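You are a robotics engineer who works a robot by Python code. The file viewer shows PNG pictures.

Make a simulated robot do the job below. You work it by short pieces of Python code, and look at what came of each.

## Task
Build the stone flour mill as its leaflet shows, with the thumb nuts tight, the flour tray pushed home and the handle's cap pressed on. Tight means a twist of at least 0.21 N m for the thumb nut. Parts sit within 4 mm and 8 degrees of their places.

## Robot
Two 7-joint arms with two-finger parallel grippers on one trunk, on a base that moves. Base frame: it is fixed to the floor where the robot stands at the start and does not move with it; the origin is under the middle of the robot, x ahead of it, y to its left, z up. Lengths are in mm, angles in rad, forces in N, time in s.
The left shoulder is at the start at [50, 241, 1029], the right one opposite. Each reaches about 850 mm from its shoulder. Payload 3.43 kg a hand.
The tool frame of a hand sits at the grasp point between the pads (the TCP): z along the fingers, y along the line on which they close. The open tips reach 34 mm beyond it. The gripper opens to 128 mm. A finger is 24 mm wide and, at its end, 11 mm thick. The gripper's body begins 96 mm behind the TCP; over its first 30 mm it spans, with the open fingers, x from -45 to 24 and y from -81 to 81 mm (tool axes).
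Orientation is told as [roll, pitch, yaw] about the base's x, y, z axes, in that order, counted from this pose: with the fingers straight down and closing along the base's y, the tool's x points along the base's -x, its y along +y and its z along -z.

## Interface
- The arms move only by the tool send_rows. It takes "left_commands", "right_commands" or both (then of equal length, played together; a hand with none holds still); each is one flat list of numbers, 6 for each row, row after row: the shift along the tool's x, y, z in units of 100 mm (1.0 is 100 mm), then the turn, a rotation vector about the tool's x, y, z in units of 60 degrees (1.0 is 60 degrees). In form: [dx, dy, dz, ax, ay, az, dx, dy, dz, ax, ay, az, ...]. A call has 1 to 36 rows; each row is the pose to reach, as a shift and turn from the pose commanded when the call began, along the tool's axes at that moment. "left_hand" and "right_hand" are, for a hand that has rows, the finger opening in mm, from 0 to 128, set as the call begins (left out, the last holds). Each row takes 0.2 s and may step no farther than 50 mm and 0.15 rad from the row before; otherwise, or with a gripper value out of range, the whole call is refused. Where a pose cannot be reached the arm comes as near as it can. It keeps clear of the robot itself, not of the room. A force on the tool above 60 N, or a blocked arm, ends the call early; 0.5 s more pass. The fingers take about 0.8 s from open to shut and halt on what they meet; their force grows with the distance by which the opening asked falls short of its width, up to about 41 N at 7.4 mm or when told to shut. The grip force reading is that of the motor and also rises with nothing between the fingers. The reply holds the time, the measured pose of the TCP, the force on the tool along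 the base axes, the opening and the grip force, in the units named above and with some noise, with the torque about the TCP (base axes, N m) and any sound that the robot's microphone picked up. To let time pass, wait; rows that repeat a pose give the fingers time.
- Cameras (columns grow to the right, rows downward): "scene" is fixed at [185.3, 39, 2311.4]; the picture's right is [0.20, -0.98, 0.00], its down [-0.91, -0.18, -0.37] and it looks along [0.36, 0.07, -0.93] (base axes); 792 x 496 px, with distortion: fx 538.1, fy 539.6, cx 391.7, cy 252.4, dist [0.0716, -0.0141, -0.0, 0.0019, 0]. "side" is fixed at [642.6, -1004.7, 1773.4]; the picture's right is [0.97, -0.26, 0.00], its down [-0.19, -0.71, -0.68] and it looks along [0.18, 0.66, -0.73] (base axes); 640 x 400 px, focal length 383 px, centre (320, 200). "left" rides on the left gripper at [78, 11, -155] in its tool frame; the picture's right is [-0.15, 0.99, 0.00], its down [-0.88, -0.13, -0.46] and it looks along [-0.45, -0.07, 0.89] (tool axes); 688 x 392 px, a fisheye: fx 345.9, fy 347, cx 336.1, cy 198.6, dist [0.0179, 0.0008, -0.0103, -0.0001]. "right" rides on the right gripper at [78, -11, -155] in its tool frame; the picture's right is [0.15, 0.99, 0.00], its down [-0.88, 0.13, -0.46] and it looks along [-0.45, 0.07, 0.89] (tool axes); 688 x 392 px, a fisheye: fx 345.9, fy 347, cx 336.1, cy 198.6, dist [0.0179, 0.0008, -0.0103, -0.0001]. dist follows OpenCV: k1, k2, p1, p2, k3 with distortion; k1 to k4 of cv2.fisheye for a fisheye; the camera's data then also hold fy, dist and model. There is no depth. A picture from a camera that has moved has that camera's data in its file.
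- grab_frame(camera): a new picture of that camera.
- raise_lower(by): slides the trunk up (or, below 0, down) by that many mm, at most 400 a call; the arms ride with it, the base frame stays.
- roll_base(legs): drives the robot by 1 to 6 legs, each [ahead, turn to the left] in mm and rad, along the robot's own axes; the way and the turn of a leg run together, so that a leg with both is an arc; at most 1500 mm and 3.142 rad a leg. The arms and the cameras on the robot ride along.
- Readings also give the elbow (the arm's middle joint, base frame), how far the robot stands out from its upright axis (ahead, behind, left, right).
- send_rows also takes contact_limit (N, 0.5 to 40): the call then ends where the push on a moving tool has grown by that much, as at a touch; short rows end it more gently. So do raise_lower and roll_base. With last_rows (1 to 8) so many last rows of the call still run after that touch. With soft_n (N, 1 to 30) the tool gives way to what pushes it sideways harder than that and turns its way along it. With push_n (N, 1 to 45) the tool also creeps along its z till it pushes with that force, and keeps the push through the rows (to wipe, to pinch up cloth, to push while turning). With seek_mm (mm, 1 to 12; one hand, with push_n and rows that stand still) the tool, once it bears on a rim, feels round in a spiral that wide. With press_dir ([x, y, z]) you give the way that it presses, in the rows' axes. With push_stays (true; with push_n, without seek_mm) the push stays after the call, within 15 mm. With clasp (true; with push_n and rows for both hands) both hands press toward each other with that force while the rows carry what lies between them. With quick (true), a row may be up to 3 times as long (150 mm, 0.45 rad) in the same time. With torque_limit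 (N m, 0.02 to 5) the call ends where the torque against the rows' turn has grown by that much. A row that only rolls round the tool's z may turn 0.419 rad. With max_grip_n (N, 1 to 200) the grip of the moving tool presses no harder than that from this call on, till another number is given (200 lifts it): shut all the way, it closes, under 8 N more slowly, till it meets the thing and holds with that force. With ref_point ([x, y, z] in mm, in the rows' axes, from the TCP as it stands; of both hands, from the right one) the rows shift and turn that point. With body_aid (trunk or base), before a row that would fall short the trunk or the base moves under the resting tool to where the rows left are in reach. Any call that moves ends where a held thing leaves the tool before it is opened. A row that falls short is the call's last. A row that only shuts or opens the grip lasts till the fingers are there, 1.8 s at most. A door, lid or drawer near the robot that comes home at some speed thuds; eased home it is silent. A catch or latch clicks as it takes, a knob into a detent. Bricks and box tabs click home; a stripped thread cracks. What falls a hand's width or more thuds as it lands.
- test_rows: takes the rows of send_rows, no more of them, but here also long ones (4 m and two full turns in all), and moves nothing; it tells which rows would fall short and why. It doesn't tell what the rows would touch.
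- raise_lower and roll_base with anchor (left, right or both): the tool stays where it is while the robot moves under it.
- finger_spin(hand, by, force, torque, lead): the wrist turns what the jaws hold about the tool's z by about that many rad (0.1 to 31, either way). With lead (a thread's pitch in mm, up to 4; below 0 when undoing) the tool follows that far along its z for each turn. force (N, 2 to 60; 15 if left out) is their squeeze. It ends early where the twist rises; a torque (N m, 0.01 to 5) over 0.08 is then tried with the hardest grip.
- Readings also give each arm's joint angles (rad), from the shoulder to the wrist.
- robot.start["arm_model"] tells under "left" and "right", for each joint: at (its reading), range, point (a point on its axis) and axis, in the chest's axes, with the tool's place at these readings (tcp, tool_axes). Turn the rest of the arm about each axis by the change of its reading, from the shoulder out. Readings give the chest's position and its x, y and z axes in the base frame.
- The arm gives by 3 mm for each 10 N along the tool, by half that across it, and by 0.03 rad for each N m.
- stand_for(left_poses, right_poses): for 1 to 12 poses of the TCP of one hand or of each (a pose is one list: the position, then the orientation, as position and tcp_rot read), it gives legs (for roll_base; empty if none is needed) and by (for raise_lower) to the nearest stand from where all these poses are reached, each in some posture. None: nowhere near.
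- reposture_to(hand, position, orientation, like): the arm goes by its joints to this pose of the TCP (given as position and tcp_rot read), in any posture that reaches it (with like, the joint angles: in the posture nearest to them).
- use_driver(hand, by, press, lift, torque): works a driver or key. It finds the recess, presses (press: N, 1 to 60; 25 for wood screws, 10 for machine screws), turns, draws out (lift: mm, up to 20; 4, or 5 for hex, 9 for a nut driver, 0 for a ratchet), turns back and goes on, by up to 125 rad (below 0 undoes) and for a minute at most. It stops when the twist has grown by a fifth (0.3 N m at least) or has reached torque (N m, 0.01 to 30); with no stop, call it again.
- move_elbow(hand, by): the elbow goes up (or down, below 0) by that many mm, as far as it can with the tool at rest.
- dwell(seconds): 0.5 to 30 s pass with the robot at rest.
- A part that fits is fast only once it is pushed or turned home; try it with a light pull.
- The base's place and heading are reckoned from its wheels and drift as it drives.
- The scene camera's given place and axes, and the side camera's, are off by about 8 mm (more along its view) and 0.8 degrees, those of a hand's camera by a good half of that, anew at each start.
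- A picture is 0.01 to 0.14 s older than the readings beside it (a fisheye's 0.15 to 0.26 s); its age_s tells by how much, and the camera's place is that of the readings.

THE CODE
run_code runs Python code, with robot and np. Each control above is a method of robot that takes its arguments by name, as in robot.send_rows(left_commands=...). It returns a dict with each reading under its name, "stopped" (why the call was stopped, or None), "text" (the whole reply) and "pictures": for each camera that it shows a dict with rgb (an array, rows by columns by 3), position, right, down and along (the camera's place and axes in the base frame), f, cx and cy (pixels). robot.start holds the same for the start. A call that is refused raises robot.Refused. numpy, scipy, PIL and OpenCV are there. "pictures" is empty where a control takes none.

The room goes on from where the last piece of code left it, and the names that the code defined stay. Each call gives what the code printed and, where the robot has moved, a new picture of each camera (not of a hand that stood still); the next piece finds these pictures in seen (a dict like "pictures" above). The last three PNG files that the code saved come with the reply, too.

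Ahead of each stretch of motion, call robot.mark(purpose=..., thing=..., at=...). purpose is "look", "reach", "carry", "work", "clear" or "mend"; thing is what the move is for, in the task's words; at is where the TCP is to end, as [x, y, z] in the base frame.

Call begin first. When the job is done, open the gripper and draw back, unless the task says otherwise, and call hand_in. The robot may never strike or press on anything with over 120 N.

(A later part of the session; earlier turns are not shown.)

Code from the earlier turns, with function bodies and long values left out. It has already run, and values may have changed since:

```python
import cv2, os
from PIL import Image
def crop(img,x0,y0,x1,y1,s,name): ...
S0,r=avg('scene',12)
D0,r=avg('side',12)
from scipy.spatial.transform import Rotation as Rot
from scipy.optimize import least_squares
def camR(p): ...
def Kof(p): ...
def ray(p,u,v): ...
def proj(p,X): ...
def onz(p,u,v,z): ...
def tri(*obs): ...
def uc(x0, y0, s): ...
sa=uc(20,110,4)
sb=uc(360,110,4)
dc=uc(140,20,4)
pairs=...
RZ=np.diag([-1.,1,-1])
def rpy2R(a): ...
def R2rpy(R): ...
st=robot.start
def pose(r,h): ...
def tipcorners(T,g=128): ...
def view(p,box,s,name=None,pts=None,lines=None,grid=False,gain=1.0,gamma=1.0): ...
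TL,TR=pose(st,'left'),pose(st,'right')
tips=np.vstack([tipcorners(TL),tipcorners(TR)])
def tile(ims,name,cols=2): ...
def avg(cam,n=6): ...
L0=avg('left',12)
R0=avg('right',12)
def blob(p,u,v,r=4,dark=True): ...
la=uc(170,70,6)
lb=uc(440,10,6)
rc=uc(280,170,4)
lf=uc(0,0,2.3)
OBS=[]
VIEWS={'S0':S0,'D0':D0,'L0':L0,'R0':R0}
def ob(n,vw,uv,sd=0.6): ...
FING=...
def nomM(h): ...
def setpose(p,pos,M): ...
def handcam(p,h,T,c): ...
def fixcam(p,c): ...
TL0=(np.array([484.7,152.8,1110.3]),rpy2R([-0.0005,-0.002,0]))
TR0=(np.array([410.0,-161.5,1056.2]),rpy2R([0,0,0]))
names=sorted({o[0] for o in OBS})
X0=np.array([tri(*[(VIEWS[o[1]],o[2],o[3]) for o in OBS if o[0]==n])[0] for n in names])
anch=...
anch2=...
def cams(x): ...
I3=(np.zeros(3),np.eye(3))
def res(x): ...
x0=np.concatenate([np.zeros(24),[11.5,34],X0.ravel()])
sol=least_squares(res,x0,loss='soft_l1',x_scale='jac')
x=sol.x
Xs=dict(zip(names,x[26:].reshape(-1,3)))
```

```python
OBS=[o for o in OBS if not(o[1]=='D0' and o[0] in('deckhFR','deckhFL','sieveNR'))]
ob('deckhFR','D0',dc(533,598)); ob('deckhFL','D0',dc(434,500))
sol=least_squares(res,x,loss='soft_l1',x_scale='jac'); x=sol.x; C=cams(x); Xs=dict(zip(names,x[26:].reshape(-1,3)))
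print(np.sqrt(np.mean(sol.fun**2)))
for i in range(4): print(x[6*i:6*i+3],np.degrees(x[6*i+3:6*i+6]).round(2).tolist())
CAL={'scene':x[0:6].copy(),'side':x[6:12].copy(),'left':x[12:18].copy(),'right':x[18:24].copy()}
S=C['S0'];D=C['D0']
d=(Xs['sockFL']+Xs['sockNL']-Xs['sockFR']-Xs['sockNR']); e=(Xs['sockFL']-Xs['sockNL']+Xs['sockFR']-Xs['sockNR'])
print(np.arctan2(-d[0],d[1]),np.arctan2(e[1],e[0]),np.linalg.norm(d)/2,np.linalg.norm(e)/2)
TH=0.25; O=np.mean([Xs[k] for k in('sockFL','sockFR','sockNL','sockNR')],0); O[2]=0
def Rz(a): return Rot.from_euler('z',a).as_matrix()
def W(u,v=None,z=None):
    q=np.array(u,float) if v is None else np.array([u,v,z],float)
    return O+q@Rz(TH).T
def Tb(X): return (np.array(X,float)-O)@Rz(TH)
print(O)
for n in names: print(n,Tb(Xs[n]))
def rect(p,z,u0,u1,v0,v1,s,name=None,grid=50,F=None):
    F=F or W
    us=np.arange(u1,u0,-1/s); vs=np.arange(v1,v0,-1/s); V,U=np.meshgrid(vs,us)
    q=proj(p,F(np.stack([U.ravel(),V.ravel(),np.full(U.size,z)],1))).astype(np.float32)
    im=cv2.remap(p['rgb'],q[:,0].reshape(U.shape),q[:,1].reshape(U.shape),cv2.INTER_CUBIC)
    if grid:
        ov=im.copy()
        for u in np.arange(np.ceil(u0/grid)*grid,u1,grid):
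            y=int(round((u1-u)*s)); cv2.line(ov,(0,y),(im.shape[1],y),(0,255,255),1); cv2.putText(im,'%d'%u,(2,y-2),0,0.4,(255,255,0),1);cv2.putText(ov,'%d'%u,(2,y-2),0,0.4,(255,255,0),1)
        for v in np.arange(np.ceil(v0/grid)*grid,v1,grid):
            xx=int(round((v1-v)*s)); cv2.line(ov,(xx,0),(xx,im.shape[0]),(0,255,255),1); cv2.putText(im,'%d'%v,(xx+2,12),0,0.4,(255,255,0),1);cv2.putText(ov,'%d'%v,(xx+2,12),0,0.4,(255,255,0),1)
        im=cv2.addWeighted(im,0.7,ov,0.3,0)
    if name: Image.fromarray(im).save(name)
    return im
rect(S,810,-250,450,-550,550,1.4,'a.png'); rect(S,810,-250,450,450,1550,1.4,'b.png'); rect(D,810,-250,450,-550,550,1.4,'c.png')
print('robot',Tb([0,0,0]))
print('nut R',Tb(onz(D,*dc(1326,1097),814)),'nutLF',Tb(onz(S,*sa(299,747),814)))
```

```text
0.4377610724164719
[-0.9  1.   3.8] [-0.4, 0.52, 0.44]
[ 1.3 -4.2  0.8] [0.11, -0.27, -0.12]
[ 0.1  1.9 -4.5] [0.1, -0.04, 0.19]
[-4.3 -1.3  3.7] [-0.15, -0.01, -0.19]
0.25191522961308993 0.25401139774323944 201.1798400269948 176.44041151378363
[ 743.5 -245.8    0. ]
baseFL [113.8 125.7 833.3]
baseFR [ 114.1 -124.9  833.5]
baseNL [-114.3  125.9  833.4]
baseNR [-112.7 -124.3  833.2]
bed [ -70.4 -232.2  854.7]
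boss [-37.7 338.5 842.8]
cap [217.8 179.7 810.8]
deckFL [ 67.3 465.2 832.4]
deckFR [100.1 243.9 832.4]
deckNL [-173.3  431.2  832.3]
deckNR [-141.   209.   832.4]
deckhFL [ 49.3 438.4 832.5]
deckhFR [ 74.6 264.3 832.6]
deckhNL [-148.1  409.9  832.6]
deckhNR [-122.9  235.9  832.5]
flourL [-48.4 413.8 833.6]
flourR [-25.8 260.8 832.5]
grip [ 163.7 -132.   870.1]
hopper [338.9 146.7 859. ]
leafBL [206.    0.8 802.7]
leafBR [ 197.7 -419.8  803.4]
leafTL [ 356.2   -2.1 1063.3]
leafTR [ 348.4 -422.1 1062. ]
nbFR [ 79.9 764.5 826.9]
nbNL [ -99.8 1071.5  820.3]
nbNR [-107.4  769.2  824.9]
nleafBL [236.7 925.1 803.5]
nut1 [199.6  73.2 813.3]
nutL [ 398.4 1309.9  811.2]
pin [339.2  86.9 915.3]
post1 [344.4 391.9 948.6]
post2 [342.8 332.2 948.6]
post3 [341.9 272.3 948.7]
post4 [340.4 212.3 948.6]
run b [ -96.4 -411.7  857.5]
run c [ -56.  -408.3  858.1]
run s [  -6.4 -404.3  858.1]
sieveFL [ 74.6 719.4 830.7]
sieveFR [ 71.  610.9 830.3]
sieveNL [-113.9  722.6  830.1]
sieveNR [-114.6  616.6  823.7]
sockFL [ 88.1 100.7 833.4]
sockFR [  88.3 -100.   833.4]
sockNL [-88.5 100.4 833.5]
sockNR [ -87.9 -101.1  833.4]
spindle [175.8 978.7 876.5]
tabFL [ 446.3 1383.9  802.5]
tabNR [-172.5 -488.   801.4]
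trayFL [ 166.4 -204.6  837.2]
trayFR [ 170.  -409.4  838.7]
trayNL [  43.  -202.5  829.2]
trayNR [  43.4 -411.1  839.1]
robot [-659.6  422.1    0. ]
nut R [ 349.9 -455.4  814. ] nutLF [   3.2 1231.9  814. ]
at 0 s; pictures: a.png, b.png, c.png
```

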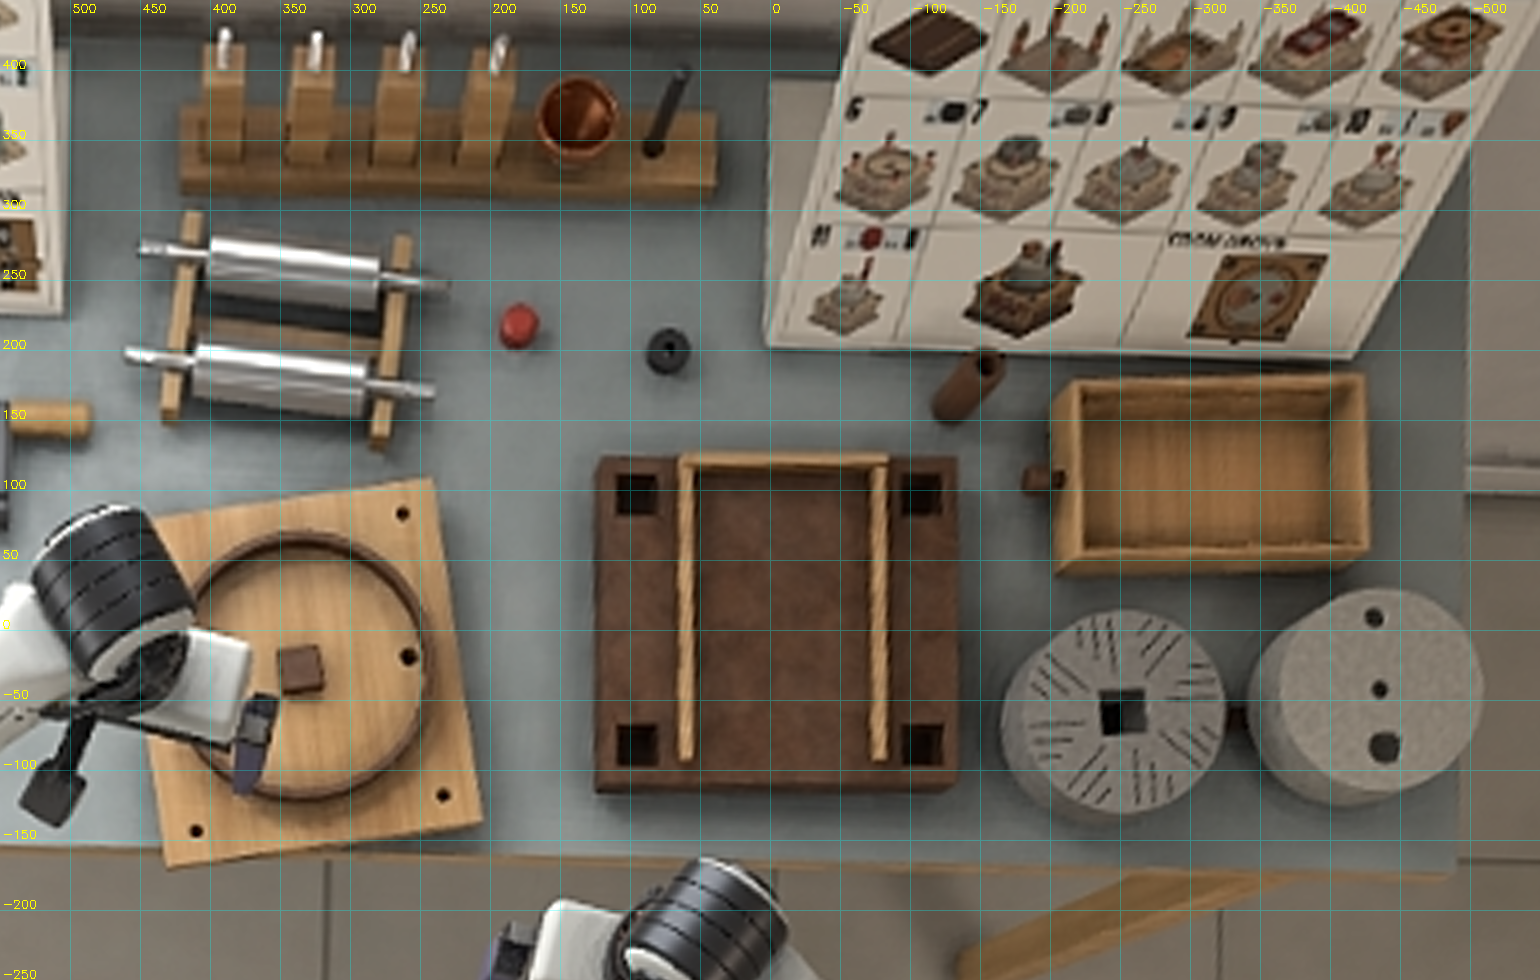

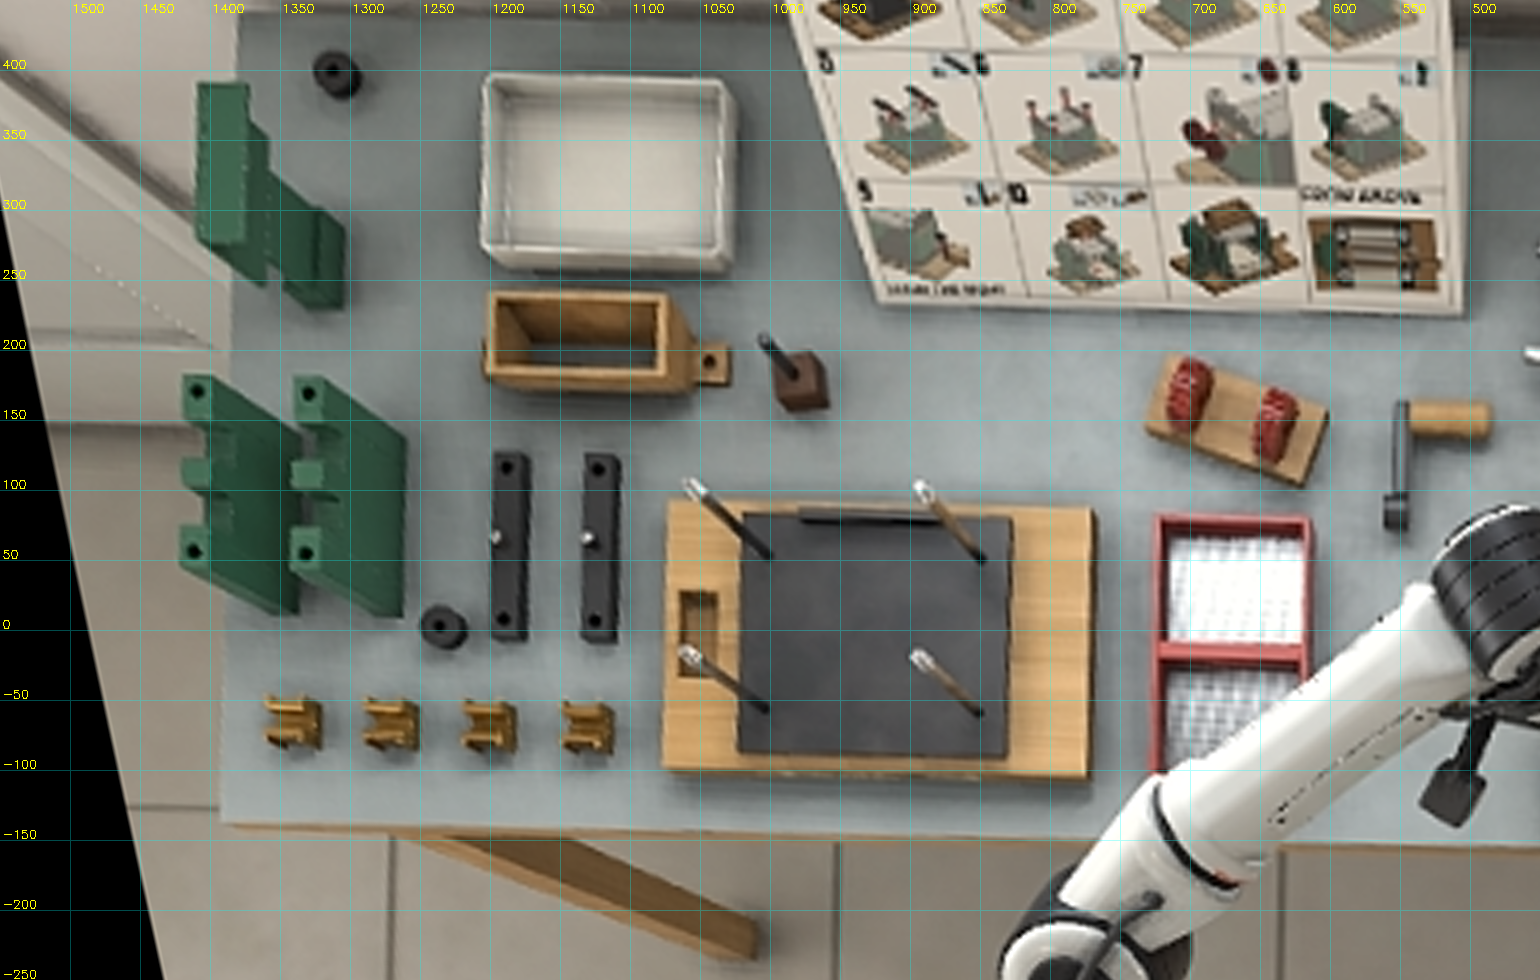

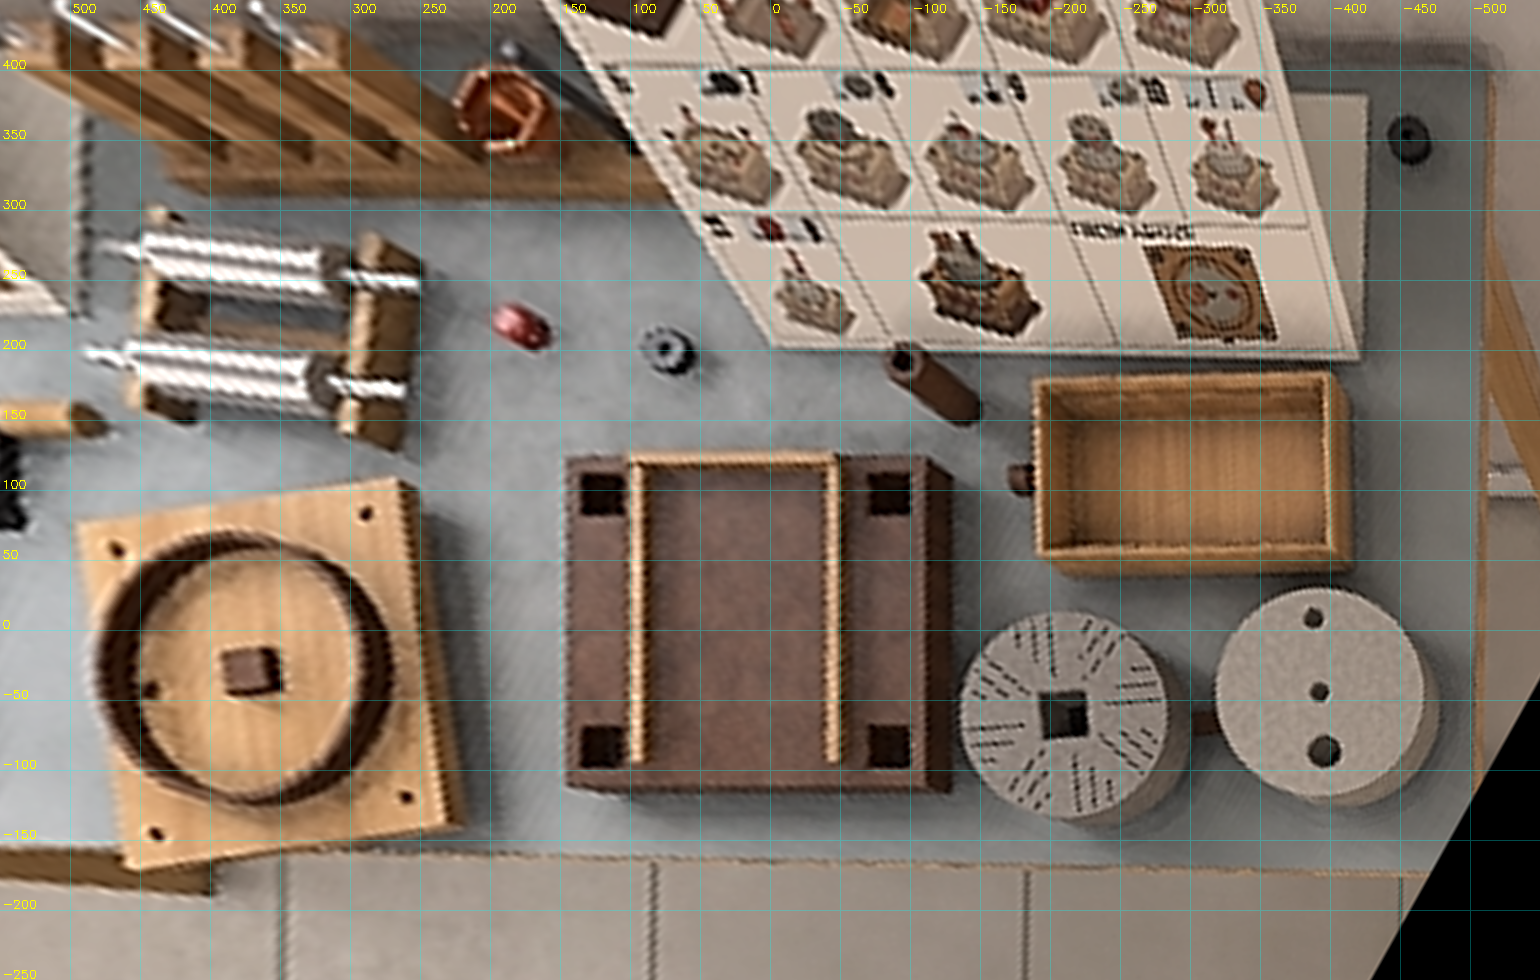

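```python
def ony(p,u,v,y):
    o,d=ray(p,u,v); return o+d*(y-o[1])/d[1]
def onx(p,u,v,x):
    o,d=ray(p,u,v); return o+d*(x-o[0])/d[0]
dd=uc(0,0,4)
print('wheel',onx(D,*dd(418,1478),0))
for n,(a,b) in {'kneeR':(545,1288),'kneeRfront':(617,1260),'kneeLin':(562,1067),'hipR':(130,1240),'pelvis':(262,1110),'pelvisL':(275,1020),'screen br':(262,775),'screen bl':(318,635),'screen tr':(200,680),'screen tl':(255,520)}.items():
    print(n,[ony(D,*dd(a,b),y).round().tolist() for y in(-200,-150,-100,0,60,100)])
tile([view(S,(300,400,520,496),5),view(S,(400,70,480,150),6),view(D,(340,60,400,130),7),view(S,(70,70,150,150),6)],'a.png')
```

```text
wheel [   0.  -300.3  282.8]
kneeR [[146.0, -200.0, 397.0], [115.0, -150.0, 311.0], [84.0, -100.0, 226.0], [23.0, 0.0, 56.0], [-14.0, 60.0, -46.0], [-39.0, 100.0, -114.0]]
kneeRfront [[217.0, -200.0, 417.0], [191.0, -150.0, 333.0], [164.0, -100.0, 249.0], [112.0, 0.0, 81.0], [80.0, 60.0, -20.0], [59.0, 100.0, -87.0]]
kneeLin [[267.0, -200.0, 726.0], [244.0, -150.0, 661.0], [221.0, -100.0, 596.0], [174.0, 0.0, 466.0], [146.0, 60.0, 388.0], [128.0, 100.0, 337.0]]
hipR [[-101.0, -200.0, 618.0], [-147.0, -150.0, 546.0], [-193.0, -100.0, 475.0], [-286.0, 0.0, 332.0], [-341.0, 60.0, 246.0], [-378.0, 100.0, 189.0]]
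pelvis [[56.0, -200.0, 749.0], [20.0, -150.0, 686.0], [-17.0, -100.0, 623.0], [-89.0, 0.0, 496.0], [-133.0, 60.0, 420.0], [-162.0, 100.0, 369.0]]
pelvisL [[109.0, -200.0, 849.0], [76.0, -150.0, 792.0], [43.0, -100.0, 735.0], [-23.0, 0.0, 621.0], [-63.0, 60.0, 552.0], [-89.0, 100.0, 506.0]]
screen br [[203.0, -200.0, 1081.0], [176.0, -150.0, 1038.0], [149.0, -100.0, 995.0], [94.0, 0.0, 909.0], [62.0, 60.0, 858.0], [40.0, 100.0, 823.0]]
screen bl [[277.0, -200.0, 1179.0], [255.0, -150.0, 1143.0], [232.0, -100.0, 1106.0], [187.0, -0.0, 1032.0], [160.0, 60.0, 988.0], [142.0, 100.0, 959.0]]
screen tr [[205.0, -200.0, 1161.0], [178.0, -150.0, 1123.0], [151.0, -100.0, 1085.0], [97.0, 0.0, 1009.0], [64.0, 60.0, 963.0], [42.0, 100.0, 933.0]]
screen tl [[280.0, -200.0, 1262.0], [258.0, -150.0, 1230.0], [235.0, -100.0, 1198.0], [190.0, 0.0, 1135.0], [163.0, 60.0, 1097.0], [145.0, 100.0, 1072.0]]
at 0 s; pictures: none, as the robot has not moved
```

```python
def Rtool(yaw=0.,tilt=0.,side=0.):
    # yaw in table frame; tilt>0: fingers point forward (along tool -x) ; side: about the hand's forward axis
    return Rz(TH+yaw)@Rot.from_euler('y',-tilt).as_matrix()@Rot.from_euler('x',side).as_matrix()@RZ
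def P6(p,R): return [float(a) for a in p]+[float(a) for a in R2rpy(R)]
for nm,kw in [('post',dict(left_poses=[P6(W(342,300,880),Rtool())])),('postR',dict(right_poses=[P6(W(342,300,880),Rtool())])),('nutR',dict(right_poses=[P6(W(350,-455,840),Rtool())])),('nutL',dict(left_poses=[P6(W(398,1310,840),Rtool())])),('posts+sock',dict(left_poses=[P6(W(342,392,880),Rtool()),P6(W(342,212,880),Rtool()),P6(W(-88,100,900),Rtool()),P6(W(88,-100,900),Rtool())]))]:
    try:
        r=robot.stand_for(**kw); print(nm,r)
    except Exception as e: print(nm,e)
```

```text
post {'stopped': None, 'text': 'legs: [[300.0, 0.0], [0.0, -1.047]]\nby: 0.0', 'legs': [[300.0, 0.0], [0.0, -1.047]], 'by': 0.0, 'pictures': {}}
postR {'stopped': None, 'text': 'legs: [[300.0, 0.0], [0.0, 1.571]]\nby: 0.0', 'legs': [[300.0, 0.0], [0.0, 1.571]], 'by': 0.0, 'pictures': {}}
nutR {'stopped': None, 'text': 'legs: [[0.0, -0.785], [1378.9, 0.0], [0.0, 1.833]]\nby: 0.0', 'legs': [[0.0, -0.785], [1378.9, 0.0], [0.0, 1.833]], 'by': 0.0, 'pictures': {}}
nutL {'stopped': None, 'text': 'legs: [[0.0, 1.374], [764.9, 0.0], [0.0, -2.421]]\nby: -100.0', 'legs': [[0.0, 1.374], [764.9, 0.0], [0.0, -2.421]], 'by': -100.0, 'pictures': {}}
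posts+sock {'stopped': None, 'text': 'legs: [[0.0, -0.244], [309.2, 0.0], [0.0, -0.803]]\nby: 0.0', 'legs': [[0.0, -0.244], [309.2, 0.0], [0.0, -0.803]], 'by': 0.0, 'pictures': {}}
at 0 s; pictures: scene, side
```

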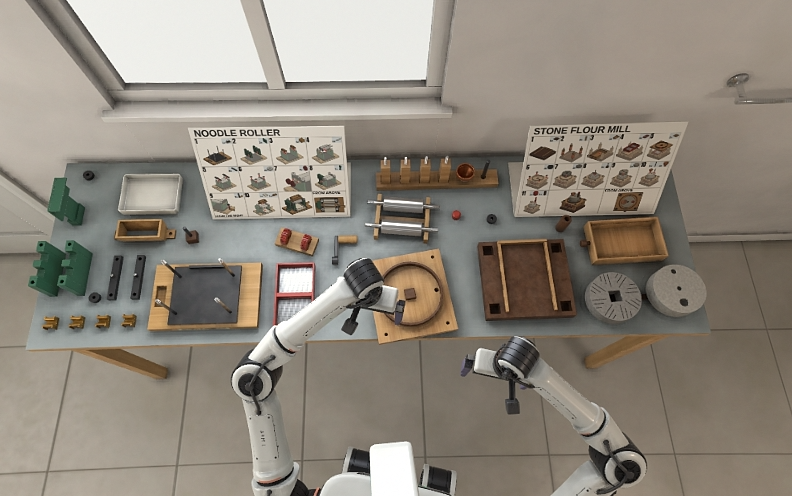

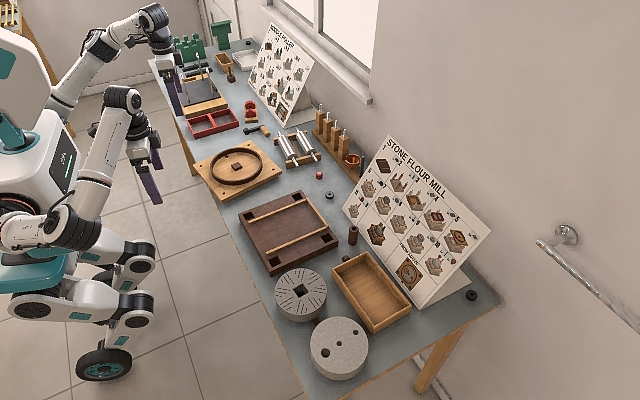

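```python
tile([view(S,(320,400,480,496),4),view(S,(400,70,480,150),6),view(D,(340,60,400,130),7),view(S,(70,70,150,150),6)],'d.png')
print(os.listdir('.'))
```

```text
['now.json', '.link', '.new', 'a.png', '.mark', 'c.png', '.shown', 'd.png', 'printed.txt', 'pics', 'b.png']
at 0 s; pictures: d.png
```

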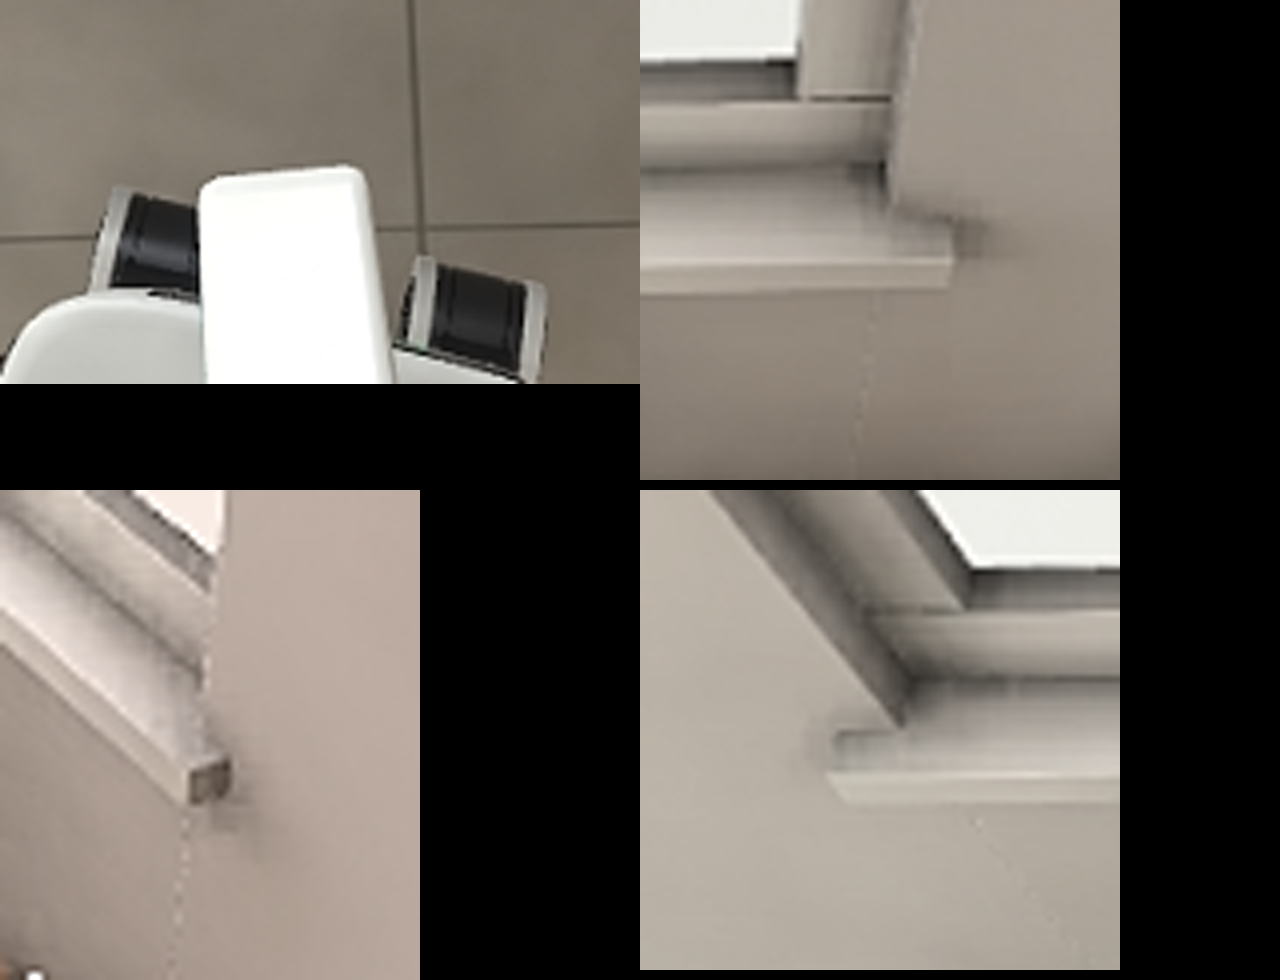

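```python
print('sill front',Tb(tri((S,451.7,112.4),(D,366.7,99.6))[0]),'sill wall',Tb(tri((S,451.7,106),(D,372.4,98))[0]))
print('knee R outer front',tri((S,456,471),(D,154,314)))
AM=st['arm_model']
def fk(h,q):
    m=AM[h]; R=np.eye(3); t=np.zeros(3); pts=[];axs=[]
    for i in range(7):
        a=np.array(m['axis'][i]); a=a/np.linalg.norm(a); p=np.array(m['point'][i])
        pts.append(R@p+t); axs.append(R@a)
        Ri=Rot.from_rotvec(a*(q[i]-m['at'][i])).as_matrix()
        t=t+R@(p-Ri@p); R=R@Ri
    return R@np.array(m['tcp'])+t,R@np.array(m['tool_axes']).T,np.array(pts),np.array(axs)
def ik(h,p,R,q0,margin=0.03,it=60):
    lo,hi=np.array(AM[h]['range']).T; lo=lo+margin; hi=hi-margin; q=np.clip(np.array(q0,float),lo,hi)
    for k in range(it):
        pp,RR,pts,axs=fk(h,q); e=np.concatenate([(p-pp)/200,Rot.from_matrix(R@RR.T).as_rotvec()])
        if np.linalg.norm(e)<1e-3: break
        J=np.vstack([np.cross(axs,pp-pts).T/200,axs.T]); free=np.ones(7,bool)
        for _ in range(4):
            Jf=J*free; dq=Jf.T@np.linalg.solve(Jf@Jf.T+2e-3*np.eye(6),e)
            bad=((q<=lo+1e-6)&(dq<0))|((q>=hi-1e-6)&(dq>0))
            if not bad.any(): break
            free&=~bad
        n=np.abs(dq).max(); q=np.clip(q+dq*min(1,0.3/max(n,1e-9)),lo,hi)
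    return q,np.linalg.norm(e[:3])*200,np.linalg.norm(e[3:])
def chest(stand,zc):  # stand=(u,v,heading in table frame)
    return W(stand[0],stand[1],zc),Rz(TH+stand[2])
def reach(h,stand,zc,p,R,q0=None):
    c,Rc=chest(stand,zc); q,ep,er=ik(h,Rc.T@(p-c),Rc.T@R,AM[h]['at'] if q0 is None else q0)
    pts=fk(h,q)[2]; return q,ep,er,Tb(pts@Rc.T+c)
np.set_printoptions(precision=2,suppress=True,linewidth=170)
for h in('left','right'):
    pts=np.array(AM[h]['point']); print(np.linalg.norm(pts[3]-pts[1]),np.linalg.norm(pts[5]-pts[3]))
for zc in(1030,1130,1229):
  for tilt in(0.3,0.5,0.7):
    for v in(392,212):
        q,ep,er,pts=reach('left',(-400,60,0),zc,W(342,v,890),Rtool(0,tilt)); print(zc,tilt,v,q,round(ep,1),round(er,2),pts[3])
```

```text
sill front [ 417.9  202.6 1050. ] sill wall [ 439.5  200.8 1050.2]
knee R outer front (array([ 202.8, -180.5,  384.9]), [5.1, 5.1])
310.61398873843405 300.6595084144189
310.68179863004525 300.59875249242134
1030 0.3 392 [ 1.68  0.38 -1.49  0.49 -1.71  1.35 -2.97] 14.6 0.1 [ -56.68  397.35 1064.63]
1030 0.3 212 [ 1.71 -0.09 -1.8   0.1  -1.36  1.36 -2.95] 17.4 0.05 [ -45.53  253.85 1069.19]
1030 0.5 392 [ 1.74  0.48 -1.72  0.66 -1.51  1.15 -2.94] 0.1 0.0 [ -68.99  426.12 1073.72]
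1030 0.5 212 [ 1.75  0.17 -1.78  0.67 -1.56  1.16 -2.61] 0.0 0.0 [ -45.59  333.96 1082.35]
1030 0.7 392 [ 1.75  0.67 -1.77  1.04 -1.69  0.91 -2.68] 0.1 0.0 [ -98.11  478.36 1070.55]
1030 0.7 212 [ 1.79  0.33 -1.86  1.04 -1.79  0.97 -2.29] 0.1 0.0 [ -56.29  383.63 1088.47]
1130 0.3 392 [ 1.56  0.37 -1.66  0.49 -1.57  1.16 -2.97] 12.2 0.08 [ -54.04  395.34 1125.06]
1130 0.3 212 [ 1.58  0.04 -1.82  0.38 -1.43  1.18 -2.79] 16.0 0.02 [ -39.48  293.62 1129.11]
1130 0.5 392 [ 1.58  0.49 -1.76  0.7  -1.54  0.97 -2.9 ] 0.0 0.0 [ -67.68  430.72 1128.14]
1130 0.5 212 [ 1.6   0.18 -1.83  0.7  -1.63  1.   -2.54] 0.0 0.0 [ -41.59  337.88 1134.56]
1130 0.7 392 [ 1.59  0.66 -1.83  1.03 -1.77  0.73 -2.6 ] 0.0 0.0 [ -92.91  475.51 1128.92]
1130 0.7 212 [ 1.63  0.32 -1.92  1.03 -1.93  0.83 -2.17] 0.0 0.0 [ -49.59  379.35 1141.23]
1229 0.3 392 [ 1.4   0.34 -1.69  0.43 -1.57  0.97 -2.97] 16.7 0.1 [ -55.66  384.81 1175.6 ]
1229 0.3 212 [ 1.38 -0.1  -1.8   0.06 -1.42  1.06 -2.95] 29.6 0.03 [ -50.26  249.29 1166.24]
1229 0.5 392 [ 1.38  0.41 -1.7   0.53 -1.57  0.82 -2.97] 0.9 0.01 [ -63.75  406.87 1170.88]
1229 0.5 212 [ 1.41  0.09 -1.85  0.51 -1.65  0.85 -2.6 ] 0.1 0.0 [ -44.18  310.71 1175.46]
1229 0.7 392 [ 1.41  0.57 -1.86  0.87 -1.79  0.54 -2.6 ] 0.1 0.0 [ -83.76  453.16 1178.96]
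1229 0.7 212 [ 1.45  0.24 -1.96  0.87 -2.03  0.67 -2.12] 0.0 0.0 [ -47.8   356.99 1183.81]
at 0 s; pictures: none, as the robot has not moved
```

```python
def chk(stand,zc,tasks):
    qs={h:np.array(AM[h]['at']) for h in('left','right')}
    for nm,h,p,yaw,*t in tasks:
        R=Rtool(yaw,*t); best=None
        for q0 in (qs[h],np.array(AM[h]['at'])):
            q,ep,er,pts=reach(h,stand,zc,W(*p),R,q0)
            if best is None or ep+er*200<best[1]+best[2]*200-1: best=(q,ep,er,pts)
        q,ep,er,pts=best; qs[h]=q
        print('%-9s'%nm,h[0],q,'%.1f %.2f'%(ep,er),'elbow',pts[3].round())
h9=np.pi/2
T=[('post1','left',(344,392,915),0),('post1up','left',(344,392,965),0),('post4','left',(340,212,915),0),('sFR','left',(88,-100,915),0),('sFL','left',(88,100,915),0),('sNR','left',(-88,-100,915),0),('sNL','left',(-88,100,915),0),('sNLup','left',(-88,100,1000),0),
('sieve','left',(-20,665,850),h9),('sievep','left',(0,0,890),h9),('deck','left',(-38,338,867),h9+.145),('deckp','left',(0,0,1010),0),('nut1','left',(200,73,838),0),('hop','left',(339,147,880),0),('pin','left',(339,87,920),0),
('tray','right',(45,-305,850),-h9),('trayp','right',(0,-60,885),0),('leaf','right',(130,-210,1010),0,0.5)]
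for stand in[(-372,150,-0.5),(-380,170,-0.6)]:
    print(stand); chk(stand,1180,T)
```

```text
(-372, 150, -0.5)
post1     l [ 1.7   1.05 -1.92  0.96 -1.38  1.41 -2.76] 0.0 0.00 elbow [  61.  484. 1195.]
post1up   l [ 1.8   1.05 -1.91  0.96 -1.4   1.52 -2.76] 0.0 0.00 elbow [  59.  486. 1212.]
post4     l [ 1.66  0.7  -1.9   0.9  -1.35  1.41 -2.47] 0.1 0.00 elbow [  95.  380. 1196.]
sFR       l [ 1.68  0.08 -1.86  1.16 -1.36  1.36 -1.59] 0.0 0.00 elbow [  61.  194. 1208.]
sFL       l [ 1.81  0.72 -1.96  1.91 -1.47  1.3  -1.5 ] 0.1 0.00 elbow [  89.  390. 1231.]
sNR       l [ 1.74 -0.05 -1.83  1.59 -1.4   1.31 -1.05] 0.1 0.00 elbow [  39.  162. 1226.]
sNL       l [ 1.85  0.49 -1.94  2.36 -1.56  1.23 -0.82] 0.1 0.00 elbow [  89.  321. 1251.]
sNLup     l [ 2.03  0.55 -1.76  2.34 -1.25  1.34 -0.92] 0.0 0.00 elbow [  75.  345. 1298.]
sieve     l [ 1.85  2.51 -1.88  1.88 -1.83  1.52 -1.65] 0.0 0.00 elbow [-317.  621. 1108.]
sievep    l [ 1.9   0.26 -2.12  1.84 -1.35  1.06  0.36] 0.0 0.00 elbow [  74.  255. 1268.]
deck      l [ 2.18  1.75 -2.54  2.48 -1.81  1.46 -0.13] 19.6 0.11 elbow [ -88.  620. 1142.]
deckp     l [ 2.05  0.35 -1.9   1.83 -1.16  1.32 -1.29] 0.0 0.00 elbow [  64.  286. 1312.]
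nut1      l [ 1.67  0.52 -2.1   1.35 -1.36  1.13 -1.88] 0.0 0.00 elbow [  97.  327. 1199.]
hop       l [ 1.61  0.48 -2.02  0.7  -1.21  1.32 -2.48] 0.0 0.00 elbow [  97.  313. 1182.]
pin       l [ 1.61  0.25 -1.99  0.39 -1.17  1.45 -2.53] 0.1 0.00 elbow [  83.  243. 1184.]
tray      r [ 1.47  0.45 -1.71  1.08 -1.56  1.36 -1.43] 0.0 0.00 elbow [-248. -325. 1148.]
trayp     r [ 1.54  0.24 -1.72  1.63 -1.61  1.41 -2.25] 0.2 0.00 elbow [-201. -279. 1169.]
leaf      r [ 1.66  0.49 -1.59  1.47 -1.74  1.16 -2.61] 0.1 0.00 elbow [-257. -333. 1206.]
(-380, 170, -0.6)
post1     l [ 1.75  1.18 -1.97  1.04 -1.39  1.41 -2.72] 0.0 0.00 elbow [  66.  496. 1196.]
post1up   l [ 1.86  1.19 -1.95  1.04 -1.42  1.53 -2.71] 0.0 0.00 elbow [  63.  499. 1211.]
post4     l [ 1.69  0.82 -1.94  0.97 -1.34  1.39 -2.43] 0.1 0.00 elbow [ 103.  391. 1201.]
sFR       l [ 1.7   0.16 -1.89  1.18 -1.34  1.35 -1.57] 0.2 0.00 elbow [  69.  194. 1213.]
sFL       l [ 1.84  0.8  -2.01  1.94 -1.47  1.29 -1.46] 0.1 0.00 elbow [ 100.  389. 1234.]
sNR       l [ 1.75  0.02 -1.86  1.59 -1.39  1.29 -1.03] 0.1 0.00 elbow [  44.  158. 1231.]
sNL       l [ 1.88  0.55 -1.98  2.36 -1.55  1.21 -0.78] 0.1 0.00 elbow [  97.  312. 1256.]
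sNLup     l [ 2.06  0.6  -1.81  2.35 -1.25  1.33 -0.88] 0.0 0.00 elbow [  83.  338. 1301.]
sieve     l [ 1.37  2.52 -1.9   1.92 -1.56  1.1  -1.6 ] 0.0 0.00 elbow [-287.  637. 1221.]
sievep    l [ 1.51  0.47 -1.68  1.85 -1.66  1.46  0.41] 0.0 0.00 elbow [ 102.  281. 1161.]
deck      l [ 1.82  1.78 -2.21  2.48 -1.78  1.41 -0.1 ] 23.6 0.13 elbow [ -67.  619. 1156.]
deckp     l [ 1.94  0.45 -1.79  1.84 -1.26  1.44 -1.21] 0.0 0.00 elbow [  87.  286. 1279.]
nut1      l [ 1.6   0.65 -1.97  1.39 -1.47  1.2  -1.83] 0.0 0.00 elbow [ 108.  339. 1180.]
hop       l [ 1.59  0.62 -1.91  0.79 -1.33  1.35 -2.41] 0.0 0.00 elbow [ 108.  329. 1177.]
pin       l [ 1.61  0.42 -1.88  0.54 -1.3   1.45 -2.44] 0.0 0.00 elbow [  99.  265. 1186.]
tray      r [ 1.45  0.21 -1.69  0.74 -1.54  1.39 -1.64] 0.0 0.00 elbow [-248. -266. 1141.]
trayp     r [ 1.53  0.13 -1.71  1.47 -1.59  1.42 -2.39] 0.0 0.00 elbow [-230. -248. 1166.]
leaf      r [ 1.64  0.32 -1.56  1.26 -1.7   1.15 -2.77] 0.1 0.00 elbow [-272. -292. 1201.]
at 0 s; pictures: none, as the robot has not moved
```

```python
for stand in[(-378,90,-0.48),(-380,110,-0.44)]:
    print(stand); chk(stand,1190,T)
```

```text
(-378, 90, -0.48)
post1     l [ 1.65  1.05 -1.92  0.79 -1.34  1.4  -2.94] 0.1 0.00 elbow [  49.  431. 1197.]
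post1up   l [ 1.76  1.05 -1.92  0.8  -1.38  1.51 -2.94] 0.1 0.00 elbow [  47.  434. 1216.]
post4     l [ 1.65  0.78 -1.92  0.89 -1.34  1.38 -2.58] 0.0 0.00 elbow [  80.  353. 1202.]
sFR       l [ 1.7   0.25 -1.88  1.4  -1.39  1.32 -1.55] 0.0 0.00 elbow [  73.  192. 1223.]
sFL       l [ 1.82  0.88 -2.01  2.01 -1.53  1.29 -1.58] 0.0 0.00 elbow [  66.  388. 1234.]
sNR       l [ 1.74  0.1  -1.85  1.82 -1.47  1.28 -0.98] 0.0 0.00 elbow [  56.  150. 1236.]
sNL       l [ 1.88  0.66 -2.05  2.48 -1.63  1.21 -0.89] 2.8 0.02 elbow [  78.  324. 1258.]
sNLup     l [ 2.11  0.72 -1.88  2.48 -1.26  1.31 -1.01] 2.3 0.01 elbow [  55.  351. 1310.]
sieve     l [ 2.12  2.47 -1.85  1.64 -1.99  1.67 -1.89] 0.0 0.00 elbow [-299.  554. 1064.]
sievep    l [ 1.9   0.42 -2.16  2.   -1.46  1.05  0.37] 0.0 0.00 elbow [  75.  251. 1274.]
deck      l [ 2.19  2.17 -2.41  2.48 -1.96  1.67 -0.5 ] 10.6 0.06 elbow [-212.  572. 1083.]
deckp     l [ 2.13  0.49 -2.01  2.   -1.17  1.25 -1.32] 0.0 0.00 elbow [  53.  283. 1334.]
nut1      l [ 1.73  0.63 -2.21  1.44 -1.35  1.05 -1.95] 0.0 0.00 elbow [  86.  310. 1219.]
hop       l [ 1.63  0.57 -2.11  0.76 -1.15  1.27 -2.55] 0.0 0.00 elbow [  88.  292. 1197.]
pin       l [ 1.66  0.41 -2.09  0.6  -1.12  1.38 -2.54] 0.0 0.00 elbow [  85.  241. 1205.]
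tray      r [ 1.47  0.42 -1.74  1.21 -1.58  1.34 -1.26] 0.0 0.00 elbow [-238. -377. 1156.]
trayp     r [ 1.53  0.1  -1.74  1.58 -1.61  1.39 -2.13] 0.1 0.00 elbow [-174. -299. 1175.]
leaf      r [ 1.68  0.41 -1.64  1.53 -1.79  1.16 -2.43] 0.1 0.00 elbow [-235. -374. 1221.]
(-380, 110, -0.44)
post1     l [ 1.63  0.93 -1.9   0.74 -1.34  1.41 -2.92] 0.0 0.00 elbow [  50.  437. 1195.]
post1up   l [ 1.73  0.94 -1.9   0.75 -1.36  1.51 -2.92] 0.1 0.00 elbow [  47.  440. 1216.]
post4     l [ 1.62  0.63 -1.89  0.76 -1.33  1.4  -2.6 ] 0.0 0.00 elbow [  76.  348. 1197.]
sFR       l [ 1.68  0.12 -1.87  1.24 -1.38  1.34 -1.62] 0.0 0.00 elbow [  55.  192. 1217.]
sFL       l [ 1.8   0.76 -1.98  1.92 -1.5   1.28 -1.58] 0.0 0.00 elbow [  64.  387. 1236.]
sNR       l [ 1.73  0.01 -1.84  1.7  -1.44  1.29 -1.05] 0.1 0.00 elbow [  38.  160. 1233.]
sNL       l [ 1.84  0.58 -1.99  2.41 -1.62  1.22 -0.9 ] 0.1 0.00 elbow [  71.  334. 1254.]
sNLup     l [ 2.03  0.63 -1.81  2.41 -1.29  1.33 -1.  ] 0.0 0.00 elbow [  54.  357. 1301.]
sieve     l [ 2.06  2.42 -1.92  1.72 -1.93  1.61 -1.77] 0.0 0.00 elbow [-310.  587. 1080.]
sievep    l [ 1.89  0.31 -2.14  1.89 -1.4   1.04  0.32] 0.0 0.00 elbow [  62.  254. 1274.]
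deck      l [ 2.22  1.92 -2.54  2.48 -1.92  1.54 -0.31] 9.2 0.05 elbow [-166.  602. 1120.]
deckp     l [ 2.06  0.39 -1.94  1.89 -1.18  1.29 -1.34] 0.0 0.00 elbow [  48.  287. 1323.]
nut1      l [ 1.67  0.52 -2.13  1.33 -1.35  1.1  -1.97] 0.0 0.00 elbow [  78.  314. 1206.]
hop       l [ 1.57  0.41 -2.03  0.55 -1.17  1.33 -2.61] 0.0 0.00 elbow [  77.  281. 1180.]
pin       l [ 1.54  0.13 -2.    0.13 -1.14  1.48 -2.71] 0.7 0.00 elbow [  57.  195. 1173.]
tray      r [ 1.46  0.5  -1.74  1.21 -1.59  1.33 -1.29] 0.0 0.00 elbow [-241. -367. 1156.]
trayp     r [ 1.53  0.2  -1.74  1.63 -1.62  1.39 -2.14] 0.1 0.00 elbow [-177. -297. 1175.]
leaf      r [ 1.68  0.5  -1.63  1.56 -1.79  1.16 -2.46] 0.1 0.00 elbow [-239. -367. 1218.]
at 0 s; pictures: none, as the robot has not moved
```

```python
def arcs(p0,legs):
    x,y,a=p0
    for d,t in legs:
        if abs(t)<1e-6: x+=d*np.cos(a); y+=d*np.sin(a)
        else: r=d/t; x+=r*(np.sin(a+t)-np.sin(a)); y-=r*(np.cos(a+t)-np.cos(a))
        a+=t
    return np.array([x,y,a])
def biarc(p0,p1,sgn=1):
    f=lambda z:(arcs(p0,[(z[0],z[1]),(z[0],z[2])])-p1)*[1,1,300]
    s=least_squares(f,[sgn*np.hypot(*(np.array(p1)-p0)[:2])/2,0.01,-0.01],x_scale=[100,1,1]); z=s.x
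    return [[float(z[0]),float(z[1])],[float(z[0]),float(z[2])]]
LAST=dict(st)
def keep(r,show=True):
    LAST.update({k:v for k,v in r.items() if k not in('pictures',)})
    if show: print(r['text'])
    return r
def standnow():
    x,y,a=LAST['robot x, y, heading']; q=Tb([x,y,0]); return np.array([q[0],q[1],a-TH])
legs=biarc(standnow(),np.array([-378,130,-0.48])); print(standnow(),legs)
robot.mark(purpose='reach',thing='first post',at=[float(a) for a in W(340,212,915)])
keep(robot.raise_lower(by=150),False)
r=keep(robot.roll_base(legs=legs)); print(standnow())
```

```text
[-661.32  421.38   -0.25] [[210.11128091036204, -0.9769321633289494], [210.11128091036204, 0.7509321633289495]]
time: 7.6
left_position: [854.9, -174.0, 1259.7]
left_tcp_rot: [-0.002, -0.001, -0.23]
left_contact_force: [-0.2, 0.1, -0.8]
left_torque: [0.02, 0.01, 0.02]
left_finger_gap: 127.9
left_grip_force: 0.0
left_joint angles: [2.231, 0.361, -1.627, 1.07, -1.089, 2.012, -2.342]
left_elbow: [700.6, 43.2, 1357.4]
right_position: [711.4, -461.7, 1206.3]
right_tcp_rot: [0.0, 0.0, -0.228]
right_contact_force: [0.8, 0.3, 0.0]
right_torque: [0.0, -0.04, 0.02]
right_finger_gap: 127.8
right_grip_force: 0.2
right_joint angles: [2.053, 0.593, -1.36, 1.6, -1.115, 2.012, -1.986]
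right_elbow: [536.5, -665.1, 1307.9]
trunk travel left (down, up): [-349.0, 52.0]
robot x, y, heading: [349.5, -214.6, -0.233]
stands out: [532.0, 280.0, 397.0, 466.0]
chest position: [348.6, -213.4, 1177.2]
chest axes: [[0.9739, -0.2268, -0.0002], [0.2268, 0.9739, -0.0001], [0.0002, 0.0, 1.0]]
[-374.05  127.68   -0.48]
at 8 s; pictures: scene, right, left, side
```

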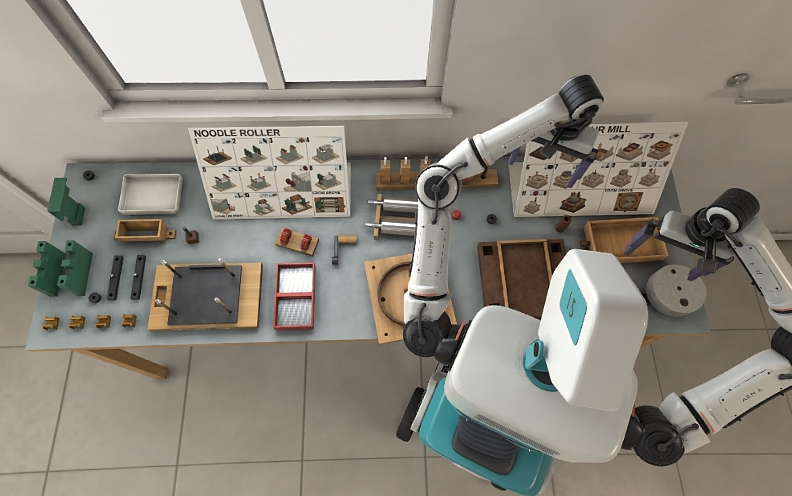

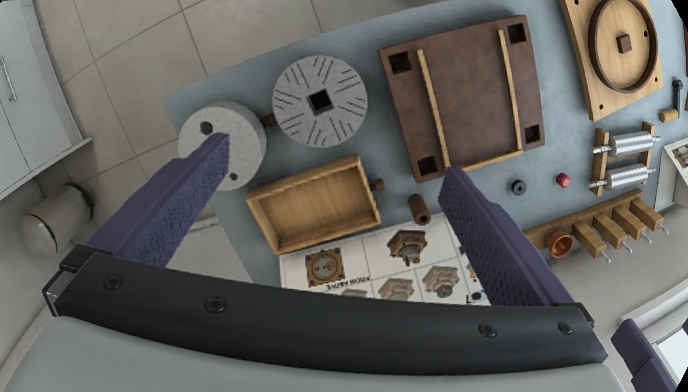

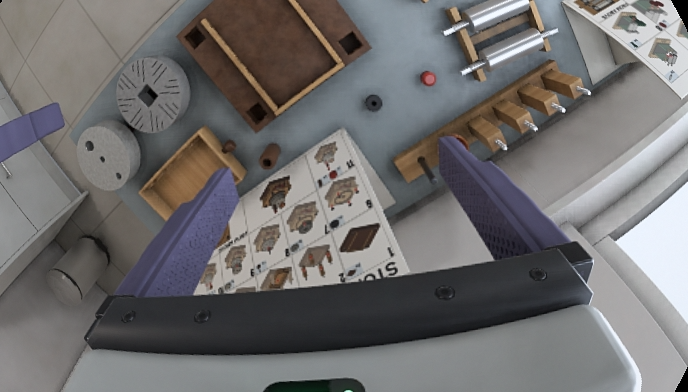

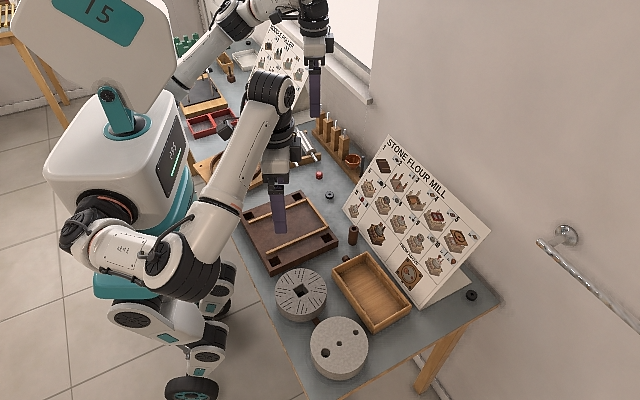

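```python
def toolpose_from_cam(p,h):
    t,M=nomM(h); R=camR(p)@M.T; R=Rot.from_matrix(R).as_matrix(); return p['position']-R@t,R
def fusedpose(p,h):
    a=toolpose_from_cam(p,h); b=pose(LAST,h)
    return (a[0]+b[0])/2,Rot.from_matrix(np.array([a[1],b[1]])).mean().as_matrix()
SHOTS={}
def shot(h,name=None,n=5):
    p=avg(h,n)
    if h in('left','right'):
        T=fusedpose(p,h); q=handcam(p,h,T,CAL[h]); q['T']=T; q['Tc']=toolpose_from_cam(p,h); q['Tr']=pose(LAST,h); q['gap']=LAST[h+'_finger_gap']
    else: q=fixcam(p,CAL[h])
    q['raw']=p
    if name: SHOTS[name]=q
    return q
L1=shot('left','L1',8); R1=shot('right','R1',8)
for q in(L1,R1): print(q['Tc'][0]-q['Tr'][0],Rot.from_matrix(q['Tc'][1]@q['Tr'][1].T).as_rotvec()*1000)
LM={n:Tb(Xs[n]) for n in names}
pts=W(np.array(list(LM.values())))
view(L1,(60,0,400,230),4.5,'a.png',pts=pts); view(L1,(340,0,620,200),5,'b.png',pts=pts); view(R1,(160,0,688,310),3,'c.png',pts=pts)
```

```text
[ 1.19 -0.53  0.48] [ 1.59 -1.65  0.75]
[ 0.28 -1.88  0.35] [ 1.23  0.51 -0.71]
at 8 s; pictures: a.png, b.png, c.png
```

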